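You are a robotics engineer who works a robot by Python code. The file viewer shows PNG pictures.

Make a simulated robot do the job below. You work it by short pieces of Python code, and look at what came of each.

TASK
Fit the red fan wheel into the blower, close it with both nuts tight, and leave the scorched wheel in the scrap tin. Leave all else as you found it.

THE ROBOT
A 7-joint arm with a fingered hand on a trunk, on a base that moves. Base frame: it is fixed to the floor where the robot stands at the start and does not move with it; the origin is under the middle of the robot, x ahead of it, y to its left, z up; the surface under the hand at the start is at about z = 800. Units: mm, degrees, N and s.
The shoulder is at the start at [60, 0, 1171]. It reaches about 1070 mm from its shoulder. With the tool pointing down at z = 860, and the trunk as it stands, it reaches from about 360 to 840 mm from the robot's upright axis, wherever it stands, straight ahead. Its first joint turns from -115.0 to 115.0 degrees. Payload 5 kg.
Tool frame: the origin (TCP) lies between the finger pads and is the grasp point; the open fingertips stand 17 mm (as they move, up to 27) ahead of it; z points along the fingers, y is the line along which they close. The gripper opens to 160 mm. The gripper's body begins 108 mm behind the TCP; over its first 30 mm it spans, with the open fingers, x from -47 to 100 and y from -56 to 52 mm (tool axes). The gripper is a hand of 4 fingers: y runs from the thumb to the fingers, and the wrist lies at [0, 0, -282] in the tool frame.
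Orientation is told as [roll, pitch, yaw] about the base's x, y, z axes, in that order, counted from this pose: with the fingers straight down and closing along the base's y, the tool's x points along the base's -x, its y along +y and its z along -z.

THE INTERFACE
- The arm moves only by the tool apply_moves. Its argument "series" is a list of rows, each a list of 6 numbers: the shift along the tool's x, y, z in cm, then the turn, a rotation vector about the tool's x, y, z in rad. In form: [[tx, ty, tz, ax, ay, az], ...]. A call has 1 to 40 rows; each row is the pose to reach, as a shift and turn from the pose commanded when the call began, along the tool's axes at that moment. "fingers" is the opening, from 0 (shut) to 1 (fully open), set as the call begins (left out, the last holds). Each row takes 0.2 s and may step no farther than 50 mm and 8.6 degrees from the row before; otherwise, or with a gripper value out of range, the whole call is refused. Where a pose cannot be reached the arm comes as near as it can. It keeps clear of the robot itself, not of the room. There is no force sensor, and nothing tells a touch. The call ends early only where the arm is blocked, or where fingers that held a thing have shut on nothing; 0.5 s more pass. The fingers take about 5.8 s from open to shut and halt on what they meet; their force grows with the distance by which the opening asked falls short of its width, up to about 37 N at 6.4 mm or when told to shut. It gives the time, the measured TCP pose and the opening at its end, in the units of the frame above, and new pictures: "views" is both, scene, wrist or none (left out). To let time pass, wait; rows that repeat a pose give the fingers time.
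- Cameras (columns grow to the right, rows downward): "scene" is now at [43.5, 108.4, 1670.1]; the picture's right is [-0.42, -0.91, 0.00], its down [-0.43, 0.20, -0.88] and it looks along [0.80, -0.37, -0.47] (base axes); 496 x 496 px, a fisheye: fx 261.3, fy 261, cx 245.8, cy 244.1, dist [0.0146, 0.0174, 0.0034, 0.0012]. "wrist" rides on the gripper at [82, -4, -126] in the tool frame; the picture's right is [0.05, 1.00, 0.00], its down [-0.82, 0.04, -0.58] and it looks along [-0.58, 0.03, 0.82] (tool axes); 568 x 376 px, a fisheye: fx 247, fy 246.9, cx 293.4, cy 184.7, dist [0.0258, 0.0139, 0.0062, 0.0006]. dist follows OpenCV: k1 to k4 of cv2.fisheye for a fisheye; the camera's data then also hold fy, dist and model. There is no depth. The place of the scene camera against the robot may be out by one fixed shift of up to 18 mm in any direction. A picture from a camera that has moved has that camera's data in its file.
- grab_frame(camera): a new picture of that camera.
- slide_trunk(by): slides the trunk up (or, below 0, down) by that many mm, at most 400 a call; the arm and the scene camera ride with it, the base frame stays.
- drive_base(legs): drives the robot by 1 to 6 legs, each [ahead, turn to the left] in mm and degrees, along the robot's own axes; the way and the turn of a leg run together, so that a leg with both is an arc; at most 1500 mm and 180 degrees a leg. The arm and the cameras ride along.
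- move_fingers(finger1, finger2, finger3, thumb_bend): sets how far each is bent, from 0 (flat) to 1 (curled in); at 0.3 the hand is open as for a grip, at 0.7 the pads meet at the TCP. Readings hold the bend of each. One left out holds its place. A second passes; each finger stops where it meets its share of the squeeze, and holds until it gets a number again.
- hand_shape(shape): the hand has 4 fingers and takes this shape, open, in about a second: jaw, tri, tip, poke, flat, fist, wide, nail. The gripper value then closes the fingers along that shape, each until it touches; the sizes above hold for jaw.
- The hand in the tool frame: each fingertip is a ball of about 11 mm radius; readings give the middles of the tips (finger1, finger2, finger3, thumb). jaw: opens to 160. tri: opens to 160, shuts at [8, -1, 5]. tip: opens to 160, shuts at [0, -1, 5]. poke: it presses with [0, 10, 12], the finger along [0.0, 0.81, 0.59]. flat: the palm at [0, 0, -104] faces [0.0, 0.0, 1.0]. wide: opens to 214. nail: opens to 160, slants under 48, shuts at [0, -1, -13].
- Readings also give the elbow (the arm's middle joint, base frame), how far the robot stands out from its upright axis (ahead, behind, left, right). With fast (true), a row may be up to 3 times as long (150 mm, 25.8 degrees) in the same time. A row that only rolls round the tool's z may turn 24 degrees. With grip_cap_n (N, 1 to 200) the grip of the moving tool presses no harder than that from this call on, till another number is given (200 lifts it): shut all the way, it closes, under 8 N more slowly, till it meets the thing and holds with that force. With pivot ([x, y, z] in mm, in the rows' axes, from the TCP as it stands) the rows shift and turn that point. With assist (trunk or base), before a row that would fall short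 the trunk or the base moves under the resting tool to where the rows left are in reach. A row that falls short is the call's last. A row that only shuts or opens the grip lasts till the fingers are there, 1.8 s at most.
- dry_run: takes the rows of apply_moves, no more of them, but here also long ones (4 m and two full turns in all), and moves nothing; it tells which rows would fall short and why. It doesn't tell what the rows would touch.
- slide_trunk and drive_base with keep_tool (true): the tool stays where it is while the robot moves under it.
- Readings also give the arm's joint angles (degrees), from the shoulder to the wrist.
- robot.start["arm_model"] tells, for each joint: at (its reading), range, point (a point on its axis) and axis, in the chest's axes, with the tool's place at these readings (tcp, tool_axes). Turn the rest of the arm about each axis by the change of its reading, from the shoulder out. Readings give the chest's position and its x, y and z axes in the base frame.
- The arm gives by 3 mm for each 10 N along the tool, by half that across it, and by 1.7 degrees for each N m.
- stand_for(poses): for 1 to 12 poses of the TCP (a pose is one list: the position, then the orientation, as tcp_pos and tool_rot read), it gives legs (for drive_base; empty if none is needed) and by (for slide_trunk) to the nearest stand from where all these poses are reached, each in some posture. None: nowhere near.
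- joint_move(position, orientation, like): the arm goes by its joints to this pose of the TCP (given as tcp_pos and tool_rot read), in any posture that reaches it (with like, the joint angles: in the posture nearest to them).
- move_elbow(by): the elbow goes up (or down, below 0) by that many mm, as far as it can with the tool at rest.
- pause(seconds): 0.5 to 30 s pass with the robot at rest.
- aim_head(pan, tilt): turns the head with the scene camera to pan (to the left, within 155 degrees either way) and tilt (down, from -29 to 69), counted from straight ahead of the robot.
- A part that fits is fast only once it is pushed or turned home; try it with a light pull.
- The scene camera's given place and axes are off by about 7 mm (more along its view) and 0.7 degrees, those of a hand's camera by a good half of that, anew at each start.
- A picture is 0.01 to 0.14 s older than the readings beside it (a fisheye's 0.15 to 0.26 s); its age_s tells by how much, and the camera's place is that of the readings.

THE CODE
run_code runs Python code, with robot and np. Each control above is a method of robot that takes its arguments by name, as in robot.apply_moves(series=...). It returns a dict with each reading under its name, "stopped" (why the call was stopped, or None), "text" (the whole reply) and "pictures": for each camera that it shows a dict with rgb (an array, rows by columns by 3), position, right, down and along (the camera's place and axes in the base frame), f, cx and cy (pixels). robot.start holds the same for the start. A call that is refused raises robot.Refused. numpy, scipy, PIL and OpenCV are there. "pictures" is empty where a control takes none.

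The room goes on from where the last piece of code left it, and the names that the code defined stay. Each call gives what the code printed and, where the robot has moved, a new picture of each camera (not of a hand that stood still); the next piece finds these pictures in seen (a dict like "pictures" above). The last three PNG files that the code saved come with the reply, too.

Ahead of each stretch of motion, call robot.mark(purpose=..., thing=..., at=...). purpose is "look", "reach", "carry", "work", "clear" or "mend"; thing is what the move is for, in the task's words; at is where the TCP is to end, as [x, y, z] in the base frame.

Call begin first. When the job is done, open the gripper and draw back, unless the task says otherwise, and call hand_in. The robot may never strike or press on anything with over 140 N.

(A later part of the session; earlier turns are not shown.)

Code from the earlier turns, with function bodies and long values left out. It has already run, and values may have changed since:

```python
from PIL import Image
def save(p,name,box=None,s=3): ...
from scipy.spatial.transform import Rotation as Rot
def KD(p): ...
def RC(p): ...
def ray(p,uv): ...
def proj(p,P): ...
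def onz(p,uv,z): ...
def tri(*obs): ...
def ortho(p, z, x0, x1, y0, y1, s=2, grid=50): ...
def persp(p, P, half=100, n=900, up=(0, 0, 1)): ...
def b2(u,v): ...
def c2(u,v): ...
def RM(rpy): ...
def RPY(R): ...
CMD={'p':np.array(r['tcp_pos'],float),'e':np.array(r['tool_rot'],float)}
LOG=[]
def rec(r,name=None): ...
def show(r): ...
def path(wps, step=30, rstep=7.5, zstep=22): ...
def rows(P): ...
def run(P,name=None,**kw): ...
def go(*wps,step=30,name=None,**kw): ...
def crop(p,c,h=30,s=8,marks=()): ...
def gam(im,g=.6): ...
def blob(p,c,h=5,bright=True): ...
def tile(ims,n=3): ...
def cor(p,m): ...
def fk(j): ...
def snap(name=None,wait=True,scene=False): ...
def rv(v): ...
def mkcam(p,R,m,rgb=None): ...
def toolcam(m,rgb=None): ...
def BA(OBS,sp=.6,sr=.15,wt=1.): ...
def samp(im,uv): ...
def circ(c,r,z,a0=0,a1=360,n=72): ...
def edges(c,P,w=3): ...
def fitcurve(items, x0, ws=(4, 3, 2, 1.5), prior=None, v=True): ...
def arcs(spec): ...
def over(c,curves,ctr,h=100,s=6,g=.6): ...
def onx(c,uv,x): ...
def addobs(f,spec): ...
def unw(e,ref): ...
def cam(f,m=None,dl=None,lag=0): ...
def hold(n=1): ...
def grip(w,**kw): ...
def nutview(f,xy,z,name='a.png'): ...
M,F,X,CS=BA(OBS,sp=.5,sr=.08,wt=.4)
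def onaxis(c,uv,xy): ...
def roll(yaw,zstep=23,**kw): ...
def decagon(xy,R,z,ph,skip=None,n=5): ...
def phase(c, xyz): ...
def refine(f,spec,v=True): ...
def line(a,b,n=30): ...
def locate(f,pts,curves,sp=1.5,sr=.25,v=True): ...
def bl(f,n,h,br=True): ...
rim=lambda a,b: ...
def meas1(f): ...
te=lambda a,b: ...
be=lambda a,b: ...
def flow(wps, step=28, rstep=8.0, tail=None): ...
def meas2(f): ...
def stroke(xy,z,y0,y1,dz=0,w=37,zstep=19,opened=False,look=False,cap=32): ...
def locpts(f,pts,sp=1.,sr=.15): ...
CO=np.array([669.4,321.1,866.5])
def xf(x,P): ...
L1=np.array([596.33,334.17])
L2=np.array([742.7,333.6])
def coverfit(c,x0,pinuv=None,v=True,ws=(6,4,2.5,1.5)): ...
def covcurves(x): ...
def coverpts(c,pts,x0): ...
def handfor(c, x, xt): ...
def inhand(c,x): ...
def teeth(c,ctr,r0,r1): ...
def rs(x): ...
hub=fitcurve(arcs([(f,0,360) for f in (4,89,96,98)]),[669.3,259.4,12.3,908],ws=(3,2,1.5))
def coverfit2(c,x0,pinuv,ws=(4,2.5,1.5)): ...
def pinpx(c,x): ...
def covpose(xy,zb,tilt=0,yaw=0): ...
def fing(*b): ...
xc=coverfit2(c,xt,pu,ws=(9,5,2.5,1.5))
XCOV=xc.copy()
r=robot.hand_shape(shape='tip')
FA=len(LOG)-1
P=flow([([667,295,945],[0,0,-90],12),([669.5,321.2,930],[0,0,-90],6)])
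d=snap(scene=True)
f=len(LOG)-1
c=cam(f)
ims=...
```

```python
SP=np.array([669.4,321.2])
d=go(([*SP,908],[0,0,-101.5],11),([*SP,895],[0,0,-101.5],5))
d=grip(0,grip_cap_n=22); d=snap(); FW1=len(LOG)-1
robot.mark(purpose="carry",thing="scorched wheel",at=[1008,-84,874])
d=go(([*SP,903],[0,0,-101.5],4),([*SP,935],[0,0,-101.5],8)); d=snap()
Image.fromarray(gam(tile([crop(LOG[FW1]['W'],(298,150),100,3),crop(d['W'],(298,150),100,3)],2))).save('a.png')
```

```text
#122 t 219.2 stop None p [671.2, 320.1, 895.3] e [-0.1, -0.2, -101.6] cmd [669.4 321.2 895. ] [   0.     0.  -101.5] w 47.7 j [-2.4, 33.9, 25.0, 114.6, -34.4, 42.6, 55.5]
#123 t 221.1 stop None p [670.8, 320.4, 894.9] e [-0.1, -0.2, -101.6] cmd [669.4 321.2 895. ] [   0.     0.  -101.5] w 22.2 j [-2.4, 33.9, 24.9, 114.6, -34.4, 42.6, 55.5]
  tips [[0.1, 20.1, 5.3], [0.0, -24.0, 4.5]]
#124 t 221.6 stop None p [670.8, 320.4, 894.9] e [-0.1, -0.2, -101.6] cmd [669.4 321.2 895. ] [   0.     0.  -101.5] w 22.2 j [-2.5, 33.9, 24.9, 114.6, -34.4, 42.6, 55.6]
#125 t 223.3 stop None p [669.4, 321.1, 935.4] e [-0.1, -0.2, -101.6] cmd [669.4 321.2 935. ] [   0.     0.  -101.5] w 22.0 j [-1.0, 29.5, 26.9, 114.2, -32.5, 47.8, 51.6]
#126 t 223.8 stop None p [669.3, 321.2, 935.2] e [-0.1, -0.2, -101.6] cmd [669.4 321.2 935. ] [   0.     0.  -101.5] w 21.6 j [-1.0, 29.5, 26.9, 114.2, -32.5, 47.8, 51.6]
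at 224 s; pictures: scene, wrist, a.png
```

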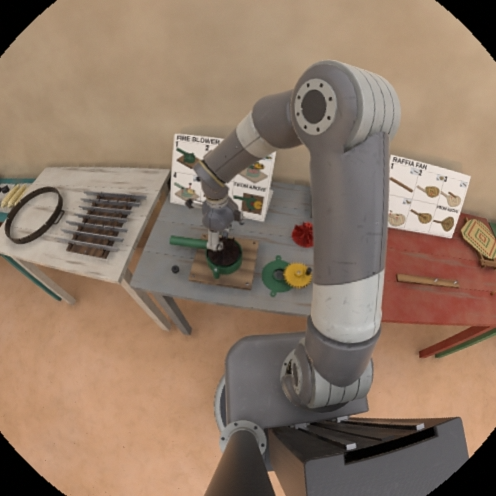

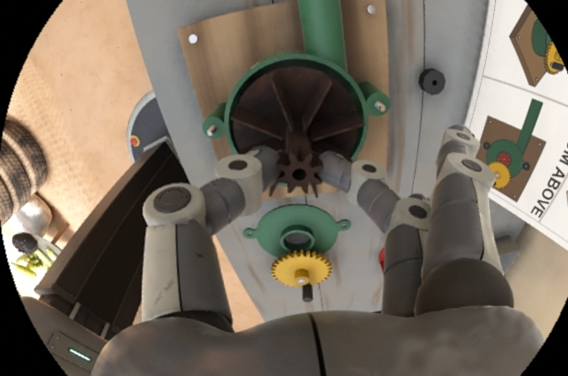

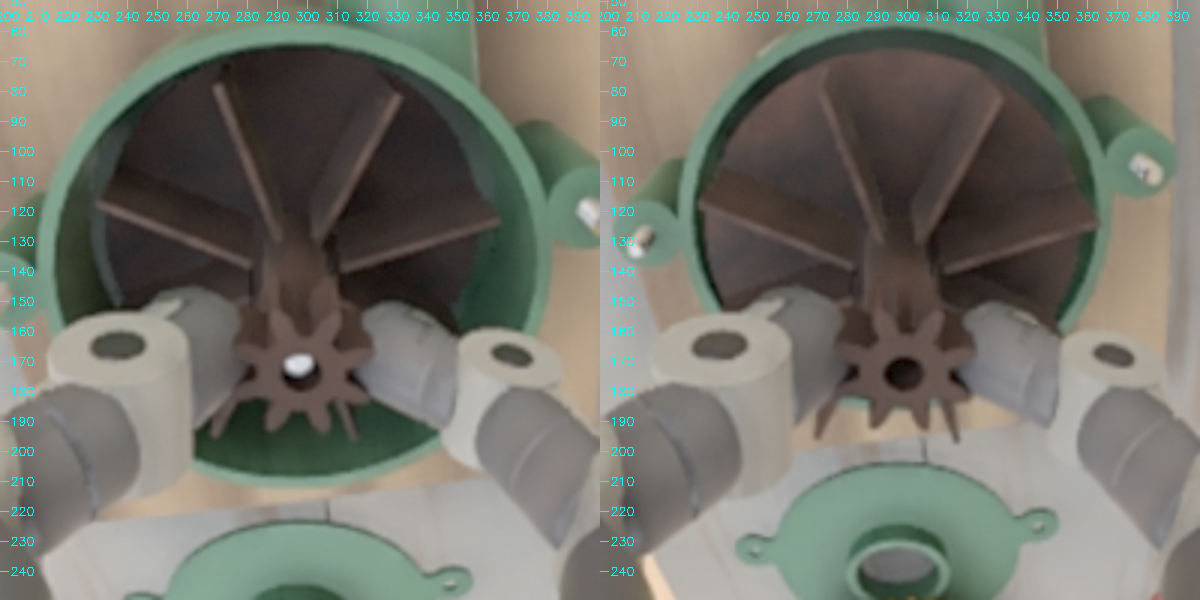

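```python
d=go(([*SP,980],[0,0,-101.5],10)); d=snap(); FW2=len(LOG)-1
P=flow([([675,305,992],[0,0,-97]),([725,190,992],[0,0,-72]),([860,0,990],[0,0,-35]),([1000,-80,965],[0,0,-3]),([1008,-84,930],[0,0,0],18)],step=32)
print(len(P),robot.dry_run(series=rows(P))['text']); d=run(P); d=snap(); f=len(LOG)-1
save(LOG[FW2]['W'],'b.png',(200,50,400,250),s=4)
Image.fromarray(ortho(cam(f),845,880,1150,-220,50,3)).save('a.png')
```

```text
#127 t 225.3 stop None p [668.9, 321.5, 980.3] e [-0.1, -0.2, -101.6] cmd [669.4 321.2 980. ] [   0.     0.  -101.5] w 21.6 j [0.6, 24.8, 28.6, 113.0, -30.6, 54.0, 46.7]
#128 t 225.8 stop None p [669.1, 321.5, 980.0] e [-0.1, -0.2, -101.6] cmd [669.4 321.2 980. ] [   0.     0.  -101.5] w 21.6 j [0.6, 24.9, 28.6, 113.0, -30.6, 54.1, 46.7]
19 every row is in reach
fingertips at the last pose, as now bent (base frame): [[978.0, 17.0, 929.0], [1008.0, -65.0, 926.0], [1038.0, 10.0, 926.0], [1008.0, -108.0, 928.0]]
#129 t 230.0 stop None p [1006.2, -84.4, 932.5] e [-0.1, -0.3, 0.0] cmd [1008.  -84.  930.] [0. 0. 0.] w 21.6 j [34.0, 64.7, 30.3, 49.7, -53.5, 84.5, -112.1]
#130 t 230.5 stop None p [1006.5, -84.3, 932.9] e [-0.2, -0.4, 0.0] cmd [1008.  -84.  930.] [0. 0. 0.] w 21.3 j [34.1, 64.6, 30.4, 49.9, -53.5, 84.4, -111.9]
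at 230 s; pictures: scene, wrist, b.png, a.png
```

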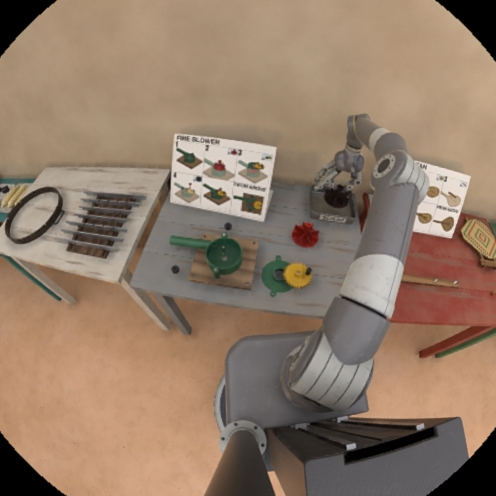

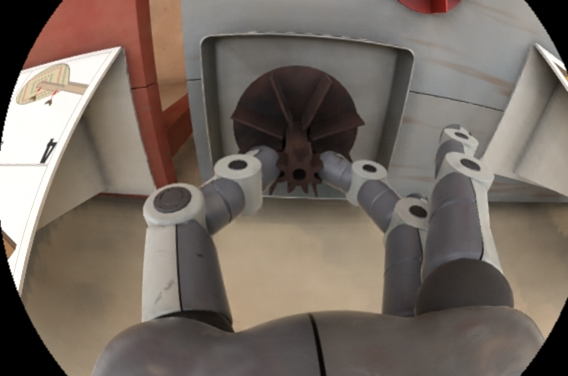

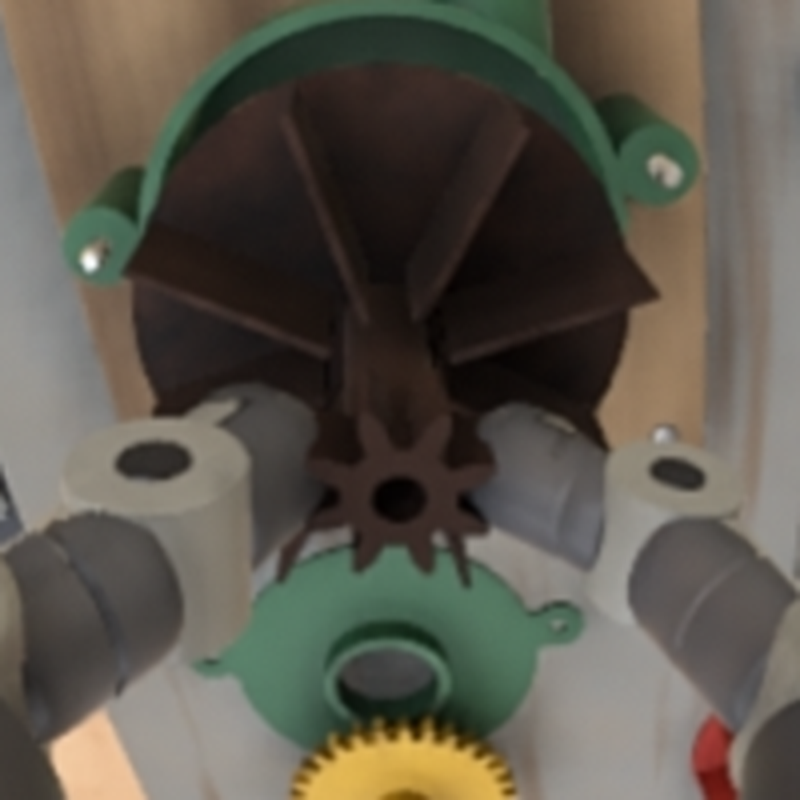

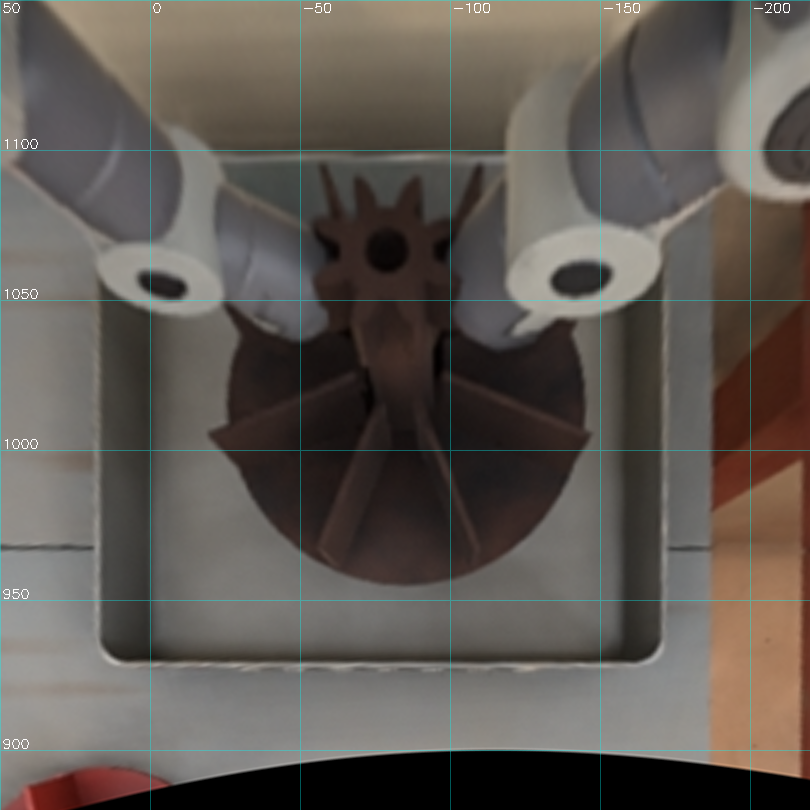

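```python
d=go(([1013,-78,884],[0,0,0],14),([1013,-78,870],[0,0,0],4))
d=snap(); print(blob(d['W'],(300,174),10,False))
robot.mark(purpose="clear",thing="scorched wheel",at=[1013,-78,920])
d=grip(48); d=snap(); print(blob(d['W'],(300,174),10,False)); save(d['W'],'b.png',s=1.5)
RW=np.array([833.2,32.6])
def toothphase(c,xyz,red=True):
    a=np.arange(0,360,2.); v=samp(c['rgb'],proj(c,circ(xyz,12.5,xyz[2],0,358,180))).sum(1); z=(v*np.exp(8j*np.radians(a))).sum(); return np.degrees(np.angle(z))/8
ph=toothphase(cam(111),onz(cam(111),(552.3,206.8),874.2)); print('red tooth azimuth',ph)
yawR=(ph+22.5-90+22.5)%45-22.5-45; print(yawR)
robot.mark(purpose="reach",thing="red fan wheel",at=[833,33,870])
P=flow([([1013,-78,900],[0,0,0],15),([960,-45,935],[0,0,yawR*.3]),([850,22,930],[0,0,yawR*.9]),([*RW,905],[0,0,yawR],14)])
print(len(P),robot.dry_run(series=rows(P))['text']); d=run(P); d=snap(); f=len(LOG)-1
c=cam(f); uv=blob(c,proj(c,[*RW,874.2]),10,False); Q=onz(c,uv,874.2); print(uv,Q,toothphase(c,Q))
Image.fromarray(over(c,[circ(Q,53,802),circ(Q,16,874.2)],(298,140),100,5,.8)).save('a.png')
```

```text
#131 t 232.6 stop None p [1013.4, -80.2, 873.5] e [-0.1, -0.4, -0.1] cmd [1013.  -78.  870.] [0. 0. 0.] w 21.4 j [33.6, 70.6, 31.7, 47.6, -55.5, 80.6, -109.4]
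#132 t 233.1 stop None p [1013.1, -80.3, 873.1] e [-0.1, -0.4, -0.1] cmd [1013.  -78.  870.] [0. 0. 0.] w 21.7 j [33.6, 70.6, 31.7, 47.6, -55.5, 80.6, -109.4]
[298.22 174.27]
#133 t 234.6 stop None p [1012.8, -80.3, 872.6] e [-0.2, -0.4, 0.0] cmd [1013.  -78.  870.] [0. 0. 0.] w 48.5 j [33.6, 70.6, 31.7, 47.7, -55.5, 80.5, -109.3]
  tips [[0.3, 34.5, 5.9], [-0.4, -37.1, 3.8]]
#134 t 235.1 stop None p [1012.9, -80.3, 872.6] e [-0.2, -0.4, 0.0] cmd [1013.  -78.  870.] [0. 0. 0.] w 48.5 j [33.6, 70.6, 31.7, 47.7, -55.5, 80.5, -109.3]
[298.18 175.16]
red tooth azimuth 13.487033667021427
-54.01296633297857
12 every row is in reach
fingertips at the last pose, as now bent (base frame): [[916.0, 129.0, 920.0], [861.0, 51.0, 900.0], [952.0, 81.0, 921.0], [803.0, 10.0, 902.0]]
#135 t 238.0 stop None p [833.6, 30.9, 906.6] e [0.0, -0.2, -54.0] cmd [833.2  32.6 905. ] [  0.   0. -54.] w 48.5 j [34.6, 40.8, 28.7, 100.8, -40.3, 52.7, -30.4]
#136 t 238.5 stop None p [833.6, 31.1, 906.6] e [-0.1, -0.1, -53.9] cmd [833.2  32.6 905. ] [  0.   0. -54.] w 48.5 j [34.6, 40.9, 28.7, 100.7, -40.3, 52.7, -30.5]
[300.83 143.44] [833.21  35.06 874.2 ] 13.409812213566832
at 238 s; pictures: scene, wrist, b.png, a.png
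```

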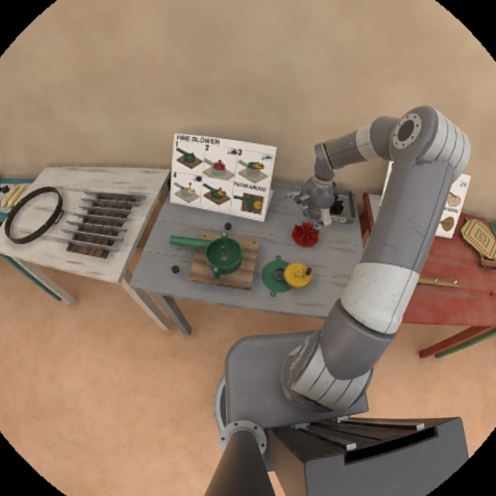

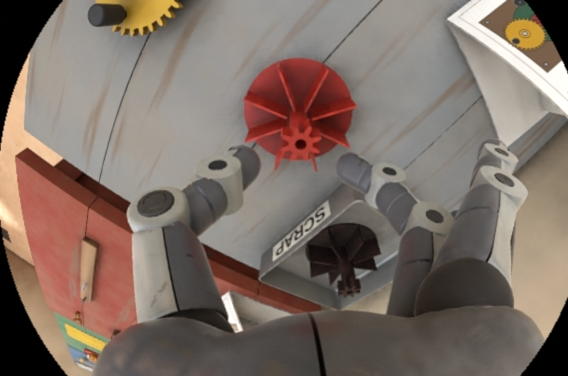

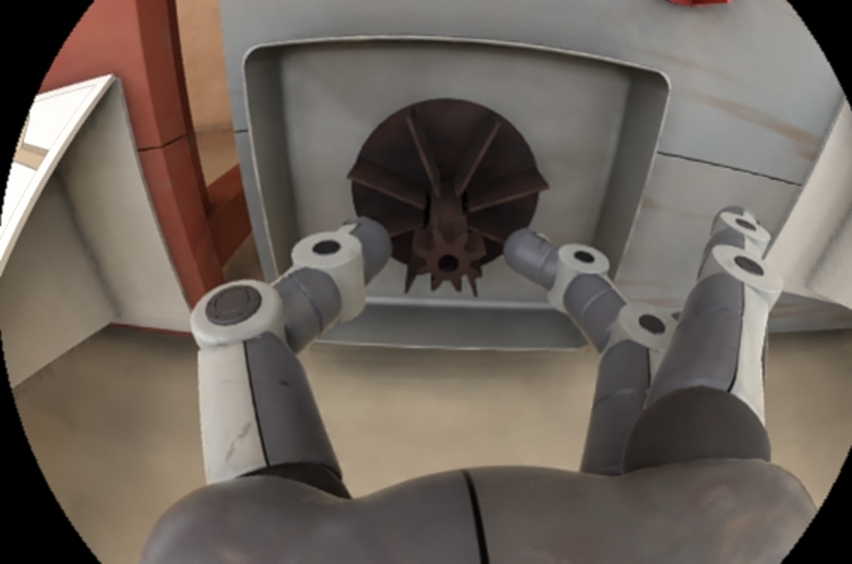

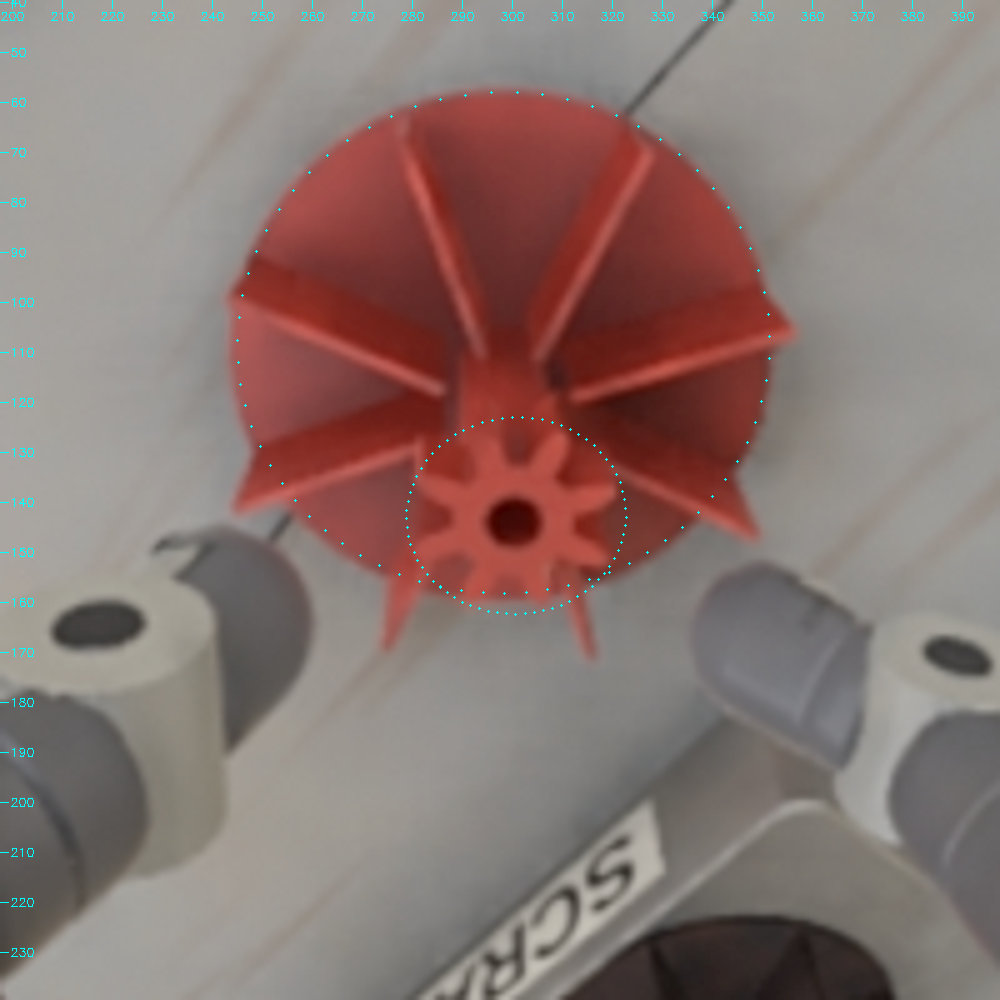

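```python
d=go(([833,36,882],[0,0,-54],12),([833,36,869.5],[0,0,-54],5))
d=grip(0,grip_cap_n=22); d=snap(); FR1=len(LOG)-1; print(blob(d['W'],(299,174),10,False))
robot.mark(purpose="carry",thing="red fan wheel",at=[669.4,321.2,895])
P=flow([([833,36,885],[0,0,-54],7),([815,65,975],[0,0,-62],22),([720,235,995],[0,0,-95],26),([*SP,982],[0,0,-112.5],18)])
print(len(P),robot.dry_run(series=rows(P))['text']); d=run(P); d=snap(scene=True); FR2=len(LOG)-1;print(blob(d['W'],(299,174),10,False))
Image.fromarray(gam(tile([crop(LOG[FR1]['W'],(298,130),100,3),crop(d['W'],(298,130),100,3)],2),.8)).save('a.png')
```

```text
#137 t 239.8 stop None p [834.3, 33.4, 871.1] e [-0.1, -0.1, -53.9] cmd [833.   36.  869.5] [  0.   0. -54.] w 48.5 j [33.0, 44.3, 26.8, 100.7, -41.1, 48.6, -27.7]
#138 t 241.7 stop None p [834.1, 33.4, 871.2] e [0.0, -0.1, -53.9] cmd [833.   36.  869.5] [  0.   0. -54.] w 24.3 j [33.0, 44.3, 26.8, 100.8, -41.1, 48.6, -27.6]
  tips [[-0.3, 21.7, 5.4], [-0.3, -22.5, 3.1]]
#139 t 242.2 stop None p [834.1, 33.3, 871.2] e [0.0, -0.1, -53.9] cmd [833.   36.  869.5] [  0.   0. -54.] w 23.9 j [33.0, 44.3, 26.8, 100.8, -41.1, 48.6, -27.6]
[301.11 173.82]
20 every row is in reach
fingertips at the last pose, as now bent (base frame): [[773.0, 310.0, 980.0], [690.0, 312.0, 976.0], [751.0, 254.0, 981.0], [649.0, 329.0, 979.0]]
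#140 t 246.7 stop None p [670.3, 319.9, 982.5] e [0.0, -0.3, -112.5] cmd [669.4 321.2 982. ] [   0.     0.  -112.5] w 23.9 j [-1.0, 24.3, 26.6, 112.9, -29.2, 54.0, 56.6]
#141 t 247.2 stop None p [670.2, 319.8, 982.7] e [-0.1, -0.2, -112.4] cmd [669.4 321.2 982. ] [   0.     0.  -112.5] w 23.9 j [-0.9, 24.2, 26.6, 113.0, -29.1, 54.0, 56.4]
[301.19 173.77]
at 247 s; pictures: scene, wrist, a.png
```

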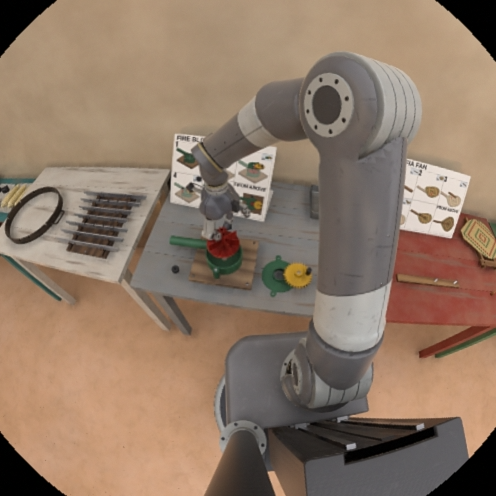

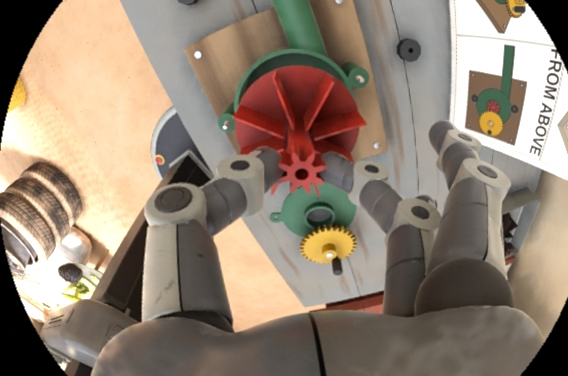

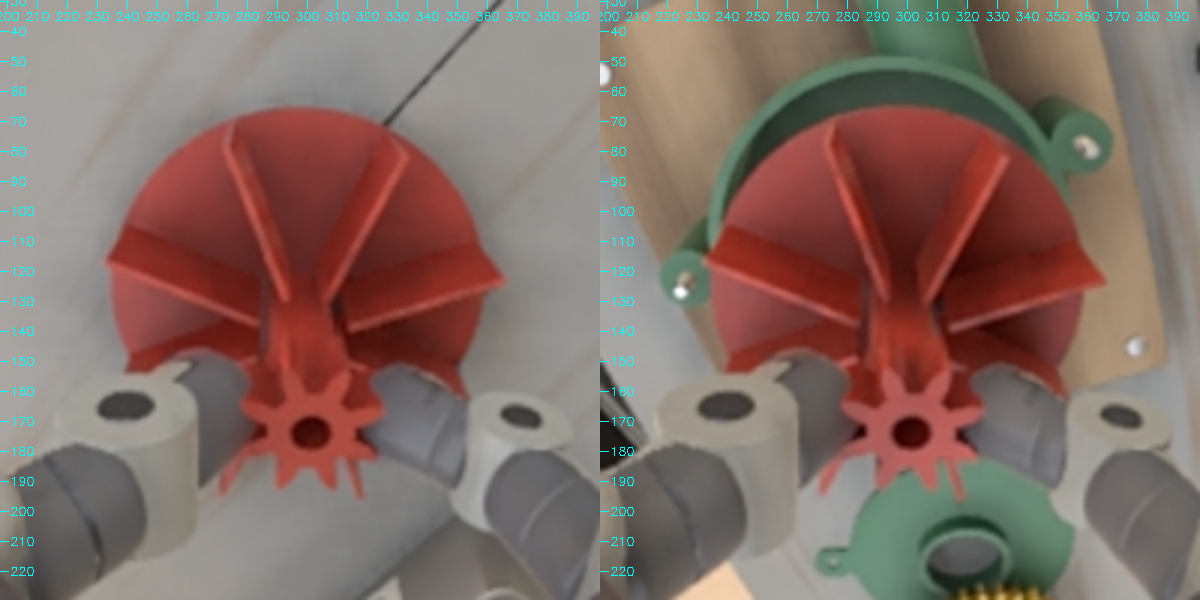

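```python
def screwpx(c,n,h=9):
    # grey screw on brown wood: by colour
    uv=proj(c,X[n]); im=c['rgb'].astype(float)
    for _ in range(2):
        u,v=int(round(uv[0])),int(round(uv[1])); a=im[v-h:v+h+1,u-h:u+h+1]; q=a[...,2]/(a[...,0]+1)
        yy,xx=np.mgrid[-h:h+1,-h:h+1]; w=np.clip((q-.76)/.1,0,1)*(np.hypot(xx,yy)<=h); uv=np.array([u+(w*xx).sum()/w.sum(),v+(w*yy).sum()/w.sum()])
    return uv
def scr(f,*names,h=8): return [(X[n],screwpx(cam(f),n,h)) for n in names]
for f,ns in ((121,('sL','sLF')),(126,('sL','sLF'))): print([ (uv.round(1),(uv-proj(cam(f),P)).round(1)) for P,uv in scr(f,*ns)])
c=CS[121]
hin=fitcurve([(c,lambda x:circ(x[:2],x[2],862.5,-20,200,60))],[*SP,59.5]); 
po1=fitcurve([(c,lambda x:circ(x[:2],x[2],862.5,140,280,25))],[*L1,11]); po2=fitcurve([(c,lambda x:circ(x[:2],x[2],862.5,-100,40,25))],[*L2,11])
HC=lambda a,b:circ(hin[:2],hin[2],862.5,a,b,40)
PO1=circ(po1[:2],po1[2],862.5,140,270,25); PO2=circ(po2[:2],po2[2],862.5,-100,40,25)
print('spindle hole in 121',onz(c,(296.8,148),898.8),onz(c,(296.7,146),896))
# wheel model on the table
c=cam(139); wd=fitcurve([(c,lambda x:circ(x[:2],x[2],802,126-110,126+110,60))],[833.5,34,53]); print('top',onz(c,(301.11,173.82),874.4))
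wb_t=c['tR'].T@(np.r_[wd[:2],802]-c['tp']); print('disc in tool',wb_t)
def wheelmeas(f,ns):
    c=locate(f,scr(f,*ns,h=7),[HC(10,160),PO1,PO2]); yaw=LOG[f]['e'][2]; z=(c['tp']+c['tR']@wb_t)[2]
    w=fitcurve([(c,lambda x:circ(x[:2],wd[2],z,yaw+180-110,yaw+180+110,60))],(c['tp']+c['tR']@wb_t)[:2],v=False)
    w2=fitcurve([(c,lambda x:circ(x[:2],wd[2],x[2],yaw+180-110,yaw+180+110,60))],[*w,z],v=False)
    t=onz(c,blob(c,(300,174),10,False),z+72.4); print('tcp',c['tp'],'disc',w,z,'free z',w2,'top',t); return c,w,t
wheelmeas(126,('sL',)); wheelmeas(128,('sL',))
c,w,t=wheelmeas(141,('sL','sRF'))
Image.fromarray(over(c,[HC(0,360),PO1,PO2,circ(w,wd[2],913.5)],(298,110),110,5,.8)).save('a.png')
```

```text
[(array([207.2,  17.2]), array([-0.2, -0.6])), (array([390.5,  27.2]), array([-0.8, -1.1]))]
[(array([192.6,  38.3]), array([-0.3,  0.1])), (array([370.5,   8.7]), array([-0.8,  0.1]))]
[669.57 320.08  60.23] med 0.1 59
[595.57 333.22  10.61] med 0.11 20
[743.24 333.5   10.9 ] med 0.09 19
spindle hole in 121 [669.33 320.75 898.8 ] [669.29 320.98 896.  ]
[834.4   33.39  54.3 ] med 0.11 55
top [835.07  34.13 874.4 ]
disc in tool [ 0.02  0.3  69.2 ]
locate 126 [ 1.03 -0.3   0.09  0.17  0.11  0.17] 6.2 88
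tcp [670.33 320.9  935.29] disc [669.06 320.82] 866.0922240547627 free z [668.91 321.16 869.35] top [670.08 320.82 938.49]
locate 128 [ 1.17 -0.56  1.24  0.09  0.    0.16] 5.2 95
tcp [670.27 320.94 981.24] disc [668.67 321.25] 912.0363992369628 free z [668.59 321.39 912.84] top [670.23 320.65 984.44]
locate 141 [ 1.22  0.05  0.69  0.18  0.1  -0.12] 4.4 94
tcp [671.42 319.85 983.39] disc [671.51 320.45] 914.190078629524 free z [671.49 320.58 915.15] top [672.7  319.47 986.59]
at 247 s; pictures: a.png
```

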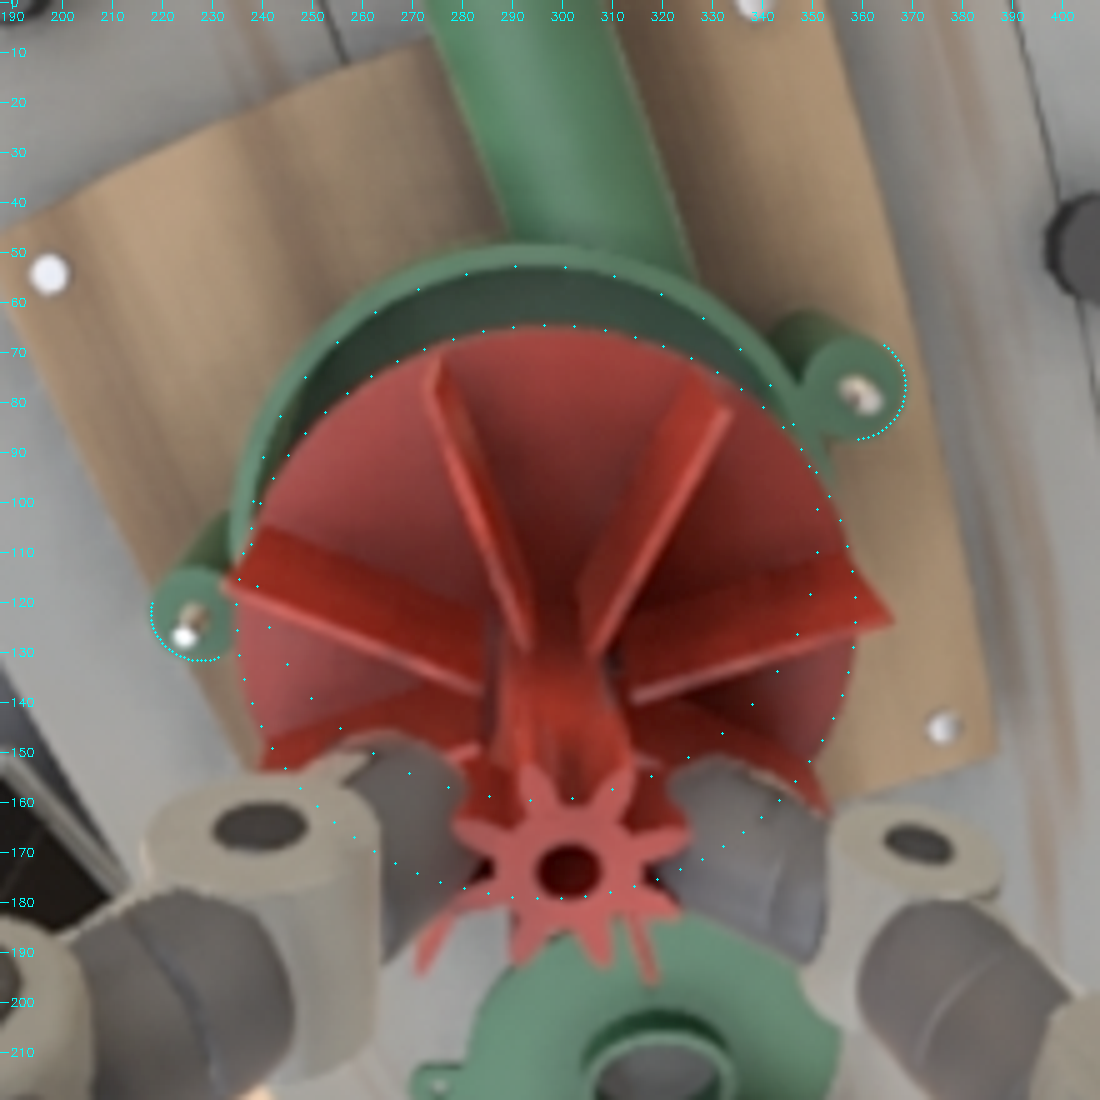

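```python
WREF=np.array([669.0,320.95])
d=go((CMD['p']+np.r_[WREF-w,-13],[0,0,-112.5],4)); d=snap(); f=len(LOG)-1
c,w,t=wheelmeas(f,('sL','sRF'))
```

```text
#142 t 248.3 stop None p [668.5, 322.7, 970.2] e [-0.1, -0.2, -112.4] cmd [666.9 321.7 969. ] [   0.     0.  -112.5] w 23.9 j [-1.5, 25.3, 26.1, 113.7, -29.3, 52.0, 57.9]
#143 t 248.8 stop None p [668.5, 322.7, 970.4] e [-0.1, -0.2, -112.4] cmd [666.9 321.7 969. ] [   0.     0.  -112.5] w 23.9 j [-1.5, 25.3, 26.1, 113.7, -29.3, 52.0, 57.9]
locate 143 [ 0.44 -2.05  0.48  0.12  0.14 -0.12] 4.6 95
tcp [668.94 320.65 970.88] disc [669.18 321.17] 901.682100425703 free z [669.08 321.36 902.88] top [670.23 320.26 974.08]
at 249 s; pictures: scene, wrist
```

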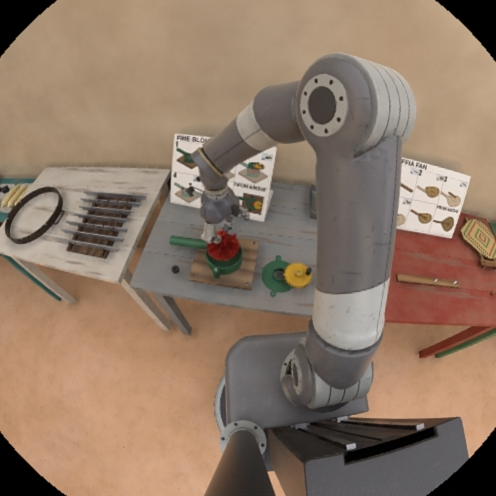

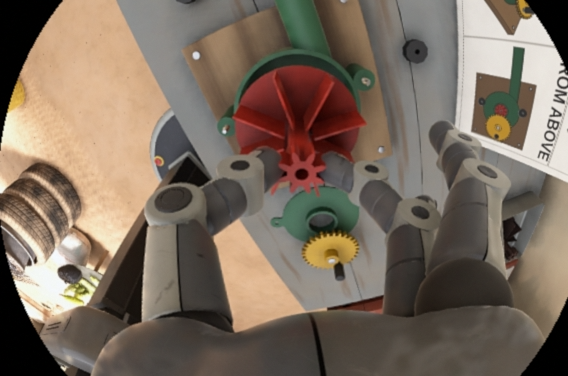

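```python
d=go((CMD['p']+[0,0,-13],[0,0,-112.5],2.6)); d=snap(); f=len(LOG)-1
c,w,t=wheelmeas(f,('sL','sRF')); print(blob(d['W'],(299,174),10,False))
```

```text
#144 t 250.3 stop None p [667.1, 320.5, 957.4] e [0.0, -0.2, -112.4] cmd [666.9 321.7 956. ] [   0.     0.  -112.5] w 23.7 j [-0.8, 26.8, 27.1, 114.2, -30.8, 50.3, 60.0]
#145 t 250.8 stop None p [667.3, 320.8, 957.0] e [0.0, -0.2, -112.4] cmd [666.9 321.7 956. ] [   0.     0.  -112.5] w 23.7 j [-0.8, 26.8, 27.1, 114.2, -30.8, 50.2, 60.1]
locate 145 [ 0.95 -0.41 -0.19  0.19  0.11 -0.1 ] 5.3 97
tcp [668.25 320.39 956.81] disc [669.32 321.04] 887.6130299719123 free z [669.35 321.22 889.14] top [669.46 319.99 960.01]
[301.1  173.83]
at 251 s; pictures: scene, wrist
```

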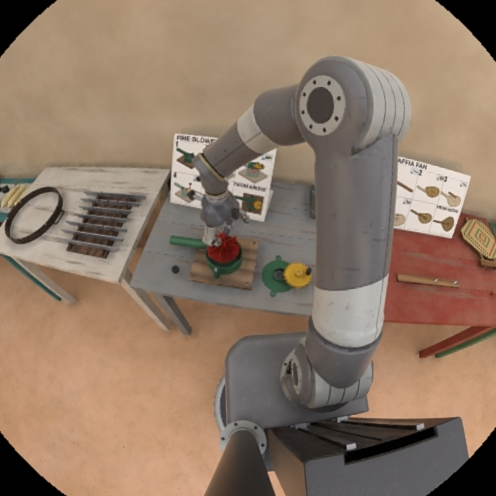

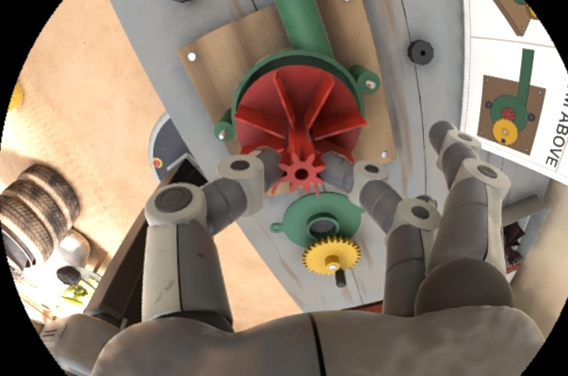

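```python
robot.mark(purpose="work",thing="red fan wheel",at=[668,322,894])
d=go(([667.6,322.1,904],[0,0,-112.5],7.5),([667.6,322.1,891.5],[0,0,-112.5],3.2)); d=snap(); f=len(LOG)-1
Image.fromarray(gam(tile([crop(LOG[FW1]['W'],(298,130),120,3),crop(d['W'],(298,130),120,3)],2),.8)).save('a.png')
```

```text
#146 t 253.1 stop None p [668.5, 321.1, 895.1] e [0.0, -0.2, -112.4] cmd [667.6 322.1 891.5] [   0.     0.  -112.5] w 23.5 j [-4.2, 33.4, 23.2, 114.9, -32.7, 41.8, 65.9]
#147 t 253.6 stop None p [668.4, 321.0, 895.1] e [0.0, -0.2, -112.5] cmd [667.6 322.1 891.5] [   0.     0.  -112.5] w 23.5 j [-4.2, 33.4, 23.3, 114.9, -32.7, 41.8, 65.9]
at 254 s; pictures: scene, wrist, a.png
```

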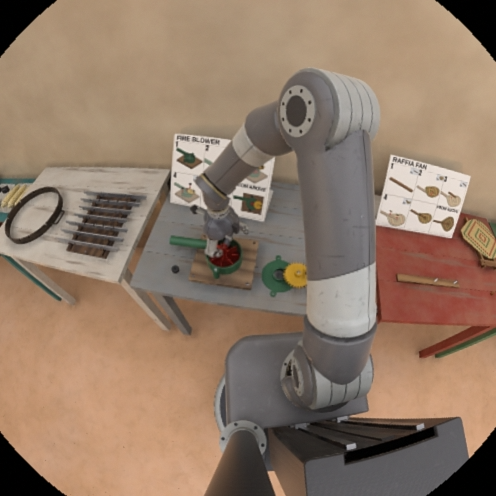

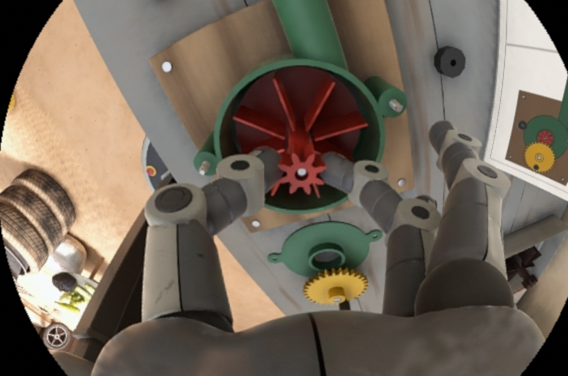

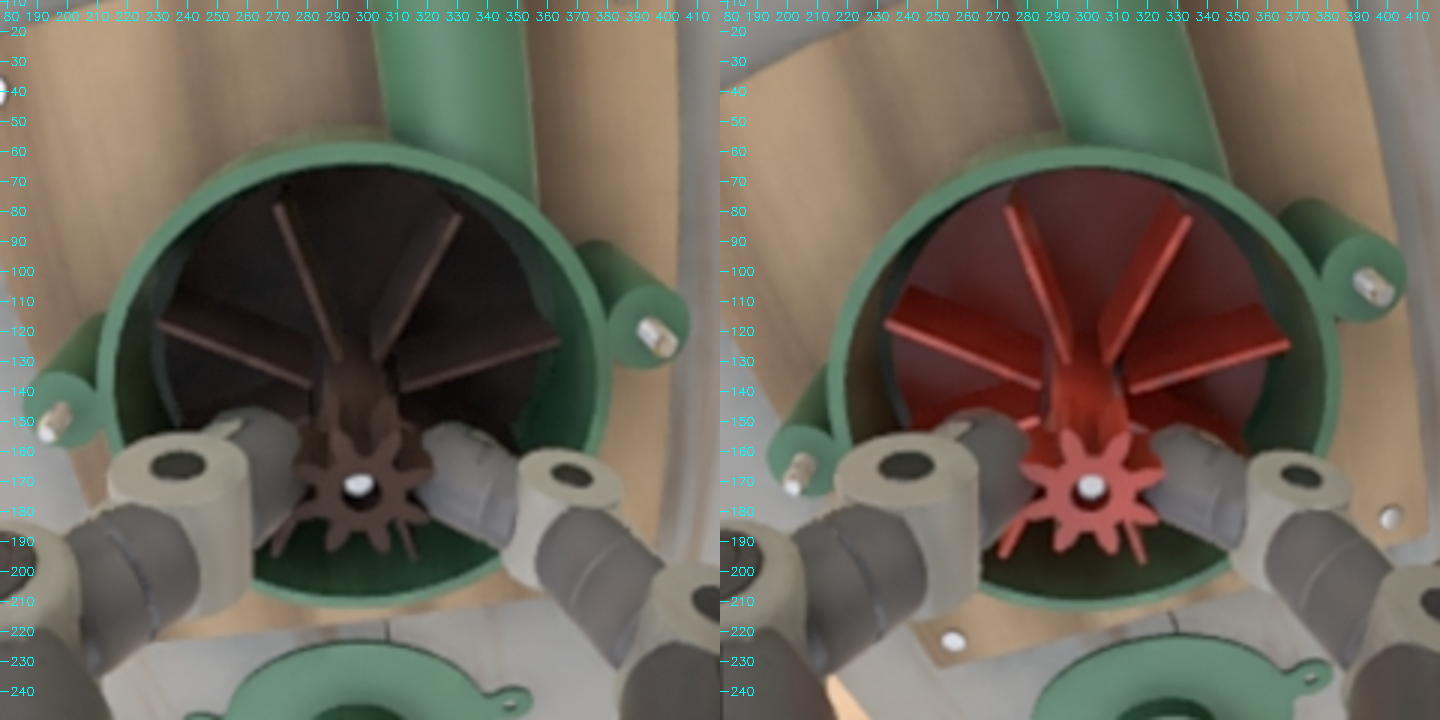

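```python
robot.mark(purpose="clear",thing="red fan wheel",at=[665,290,935])
d=go(([667.6,322.1,894],[0,0,-112.5]),fingers=60/160)
d=run(flow([([667.6,322.1,905],[0,0,-112.5],6),([665,300,940],[0,0,-105])])); print(d['tips'])
r=robot.hand_shape(shape='jaw'); r['pictures']['wrist']=robot.grab_frame(camera='wrist')['pictures']['wrist']; d=rec(r); d['r']=r; f=len(LOG)-1
c=cam(f); print('red tooth phase',toothphase(c,onz(c,blob(c,proj(c,[*SP,897]),7),897)*[1,1,0]+[0,0,898.8]))
save(d['W'],'b.png',s=2)
c=cam(FA); x0=XCOV*[1,1,1,0,0,1]; pu=pinpx(c,x0); xa=coverfit2(c,x0,pu,ws=(6,4,2.5,1.5)); g=xf(xa,[*hub[:2],890]); print('gear mid',g)
robot.mark(purpose="reach",thing="blower cover",at=[float(g[0]),float(g[1]),831])
P=flow([([650,150,935],[0,0,-95]),([g[0],g[1]+6,885],[0,0,-91.5],22),([g[0],g[1],842],[0,0,-91.5],12)])
print(len(P),robot.dry_run(series=rows(P))['text']); d=run(P,fingers=118/160); d=snap(); f=len(LOG)-1
c=cam(f); pu=pinpx(c,xa); print(pu); xc=coverfit2(c,xa,pu,ws=(7,4,2.5,1.5)); print(inhand(c,xc))
print('ref 98',inhand(CS[98],coverfit2(CS[98],np.zeros(6),np.array((301,185.5)))))
Image.fromarray(over(c,covcurves(xc),(298,140),150,4)).save('a.png')
```

```text
#148 t 254.4 stop None p [667.0, 321.1, 894.0] e [-0.1, -0.3, -112.5] cmd [667.6 322.1 894. ] [   0.     0.  -112.5] w 31.8 j [-4.2, 33.5, 23.2, 114.9, -32.7, 41.8, 65.9]
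#149 t 255.8 stop None p [667.7, 300.3, 939.1] e [0.2, 0.0, -105.0] cmd [665. 300. 940.] [   0.    0. -105.] w 59.9 j [1.7, 27.0, 27.2, 117.2, -31.2, 46.3, 53.1]
[[ 29.6 124.4 -15.5]
 [  0.   39.7   5.9]
 [-30.3 125.2 -15. ]
 [ -0.3 -41.5   3.5]]
red tooth phase 0.21626267878839586
[ -25.74 -200.99  -64.84   -1.51   -0.19   -1.88] med 0.2 242
gear mid [641.41  59.26 826.77]
14 every row is in reach
fingertips at the last pose, as now bent (base frame): [[733.0, 86.0, 837.0], [731.0, 56.0, 836.0], [732.0, 26.0, 837.0], [553.0, 60.0, 837.0]]
#151 t 260.0 stop None p [641.5, 56.1, 843.7] e [-0.3, 0.1, -91.7] cmd [641.4  59.3 842. ] [  0.    0.  -91.5] w 116.2 j [26.0, 30.0, 17.8, 135.1, -34.1, 21.3, 25.8]
#152 t 260.5 stop None p [641.7, 56.2, 843.6] e [-0.3, 0.1, -91.7] cmd [641.4  59.3 842. ] [  0.    0.  -91.5] w 116.2 j [25.9, 30.0, 17.8, 135.1, -34.1, 21.2, 25.9]
[297.66 171.54]
[ -26.41 -201.05  -63.53    0.08   -0.05   -1.73] med 0.19 288
(array([ 2.2 , -0.46, 18.23]), array([-0.35, -0.02,  0.03]))
[-0.15  0.42  0.6   0.43  0.02  0.02] med 0.21 297
ref 98 (array([1.78, 1.1 , 4.54]), array([ 0.  ,  0.52, -0.25]))
at 260 s; pictures: scene, wrist, b.png, a.png
```

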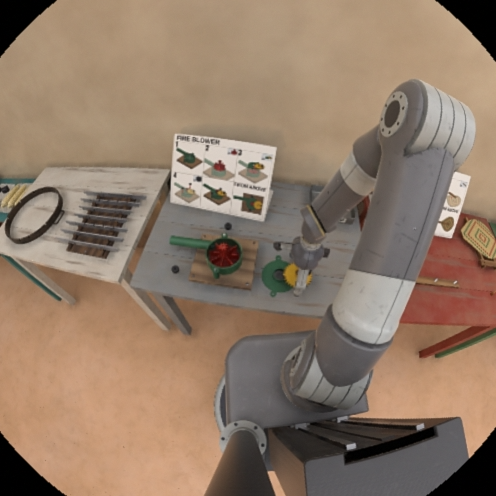

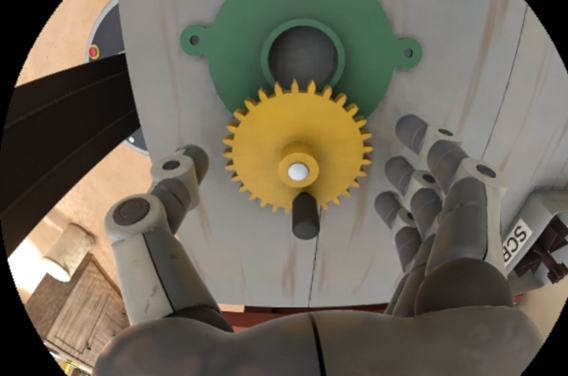

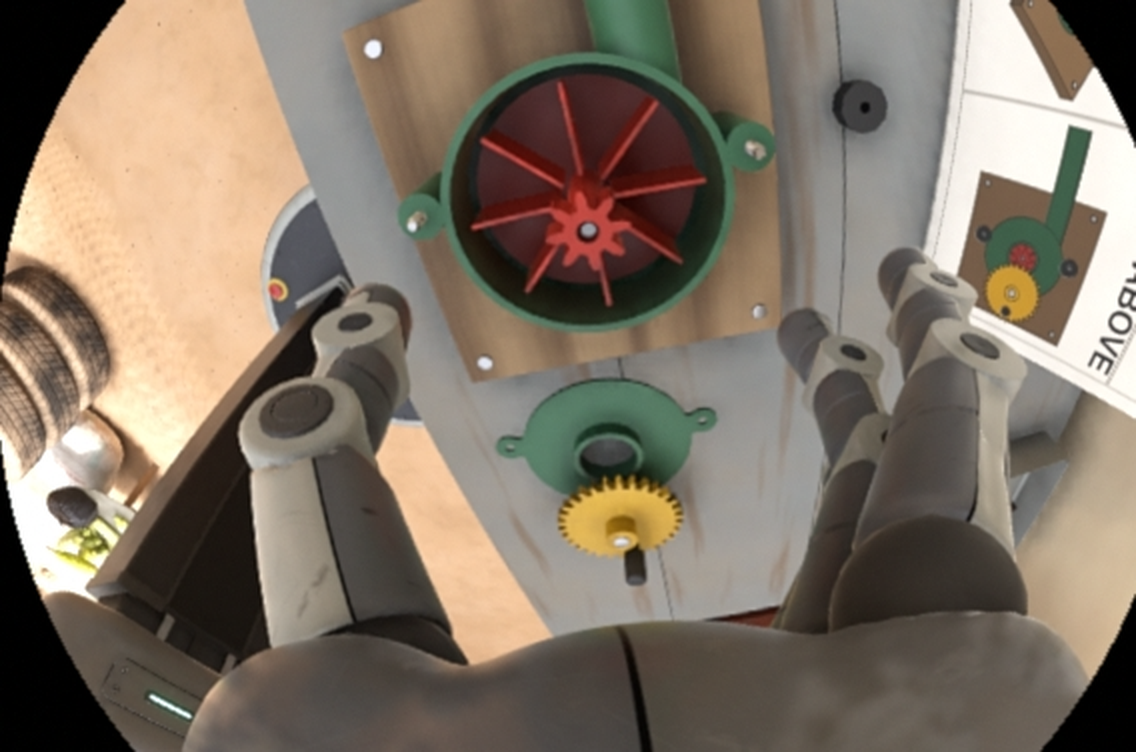

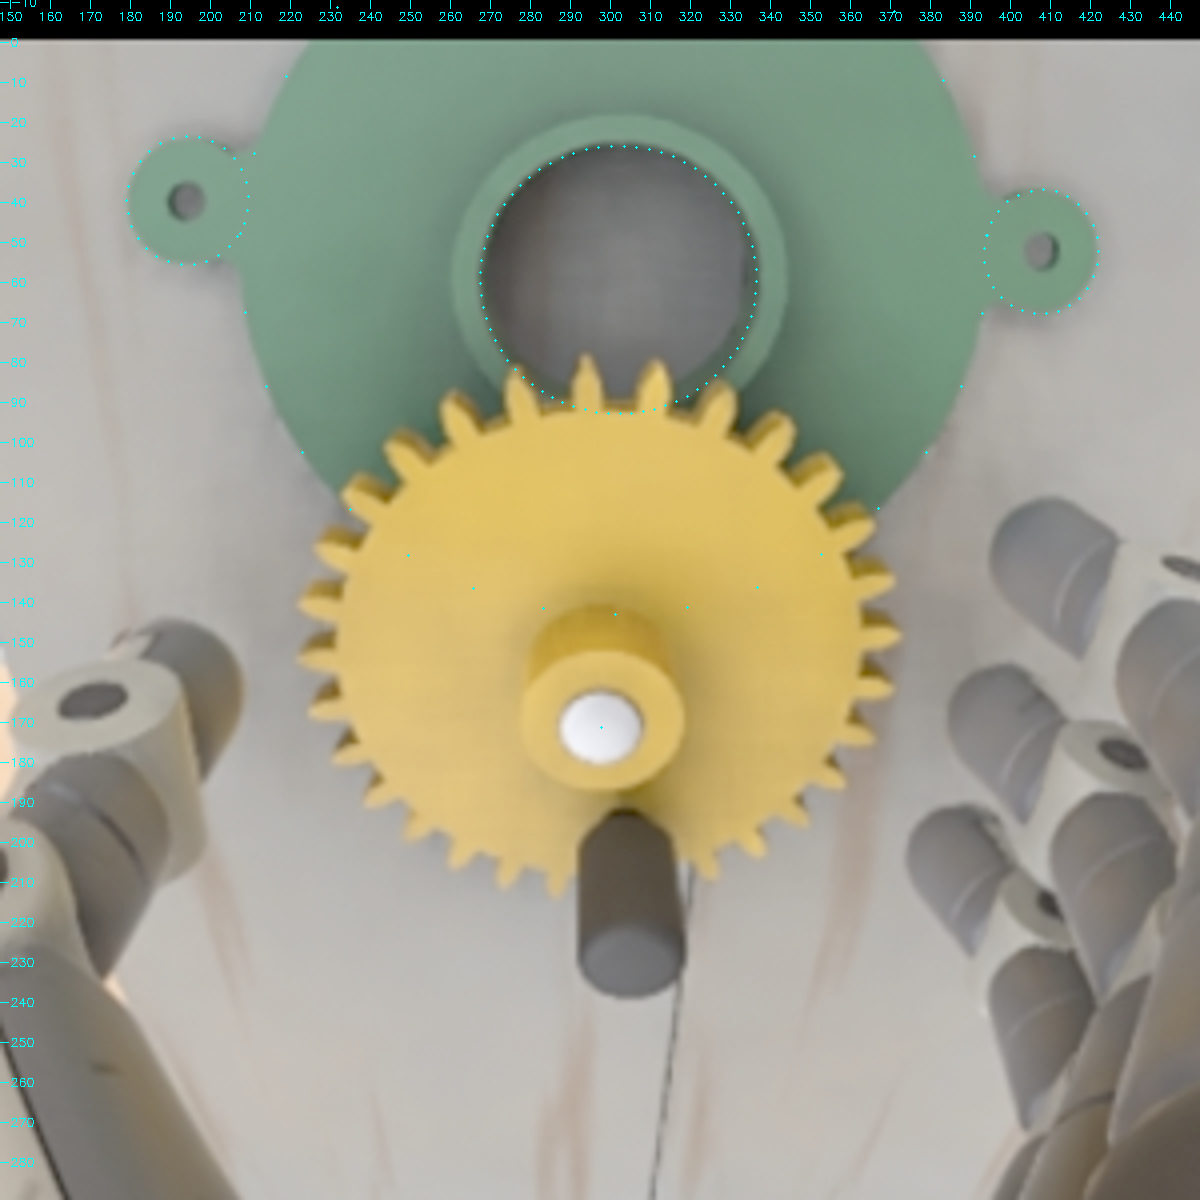

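```python
def covnow(x0=None,fixed=None,pic=True):
    global xc,c,cprev
    f=len(LOG)-1; cn=fixed or cam(f)
    if x0 is None:
        Rd=cn['tR']@c['tR'].T; x0=np.r_[Rd@(CO+xc[:3]-c['tp'])+cn['tp']-CO,np.degrees(Rot.from_matrix(Rd@rv(xc[3:6])).as_rotvec())]
    c=cn; pu=pinpx(c,x0); xc=coverfit2(c,x0,pu,ws=(7,4,2.5,1.5)); print(' pin',pu,'in hand',inhand(c,xc))
    if pic: Image.fromarray(over(c,covcurves(xc),(298,140),150,4)).save('a.png')
d=go((CMD['p']+[-.3,1.8,-12.8],CMD['e'],4.3)); d=snap(); covnow()
print(d['tips'])
```

```text
#153 t 261.5 stop None p [641.2, 58.4, 829.6] e [-0.3, 0.1, -91.7] cmd [641.1  61.1 829.2] [  0.    0.  -91.5] w 116.2 j [23.6, 31.9, 15.7, 134.9, -34.7, 19.1, 28.1]
#154 t 262.0 stop None p [640.9, 58.5, 830.0] e [-0.3, 0.1, -91.7] cmd [641.1  61.1 829.2] [  0.    0.  -91.5] w 116.2 j [23.5, 31.8, 15.7, 135.0, -34.7, 19.0, 28.2]
[ -25.23 -201.39  -68.91   -0.79   -2.29   -2.05] med 0.23 207
 pin [297.74 168.44] in hand (array([-0.03,  0.3 ,  9.12]), array([-2.6 , -0.86,  0.35]))
[[ 30.4  70.8   7.9]
 [  0.   68.7   6.4]
 [-29.9  69.7   6. ]
 [  0.8 -71.6   4.3]]
at 262 s; pictures: scene, wrist, a.png
```

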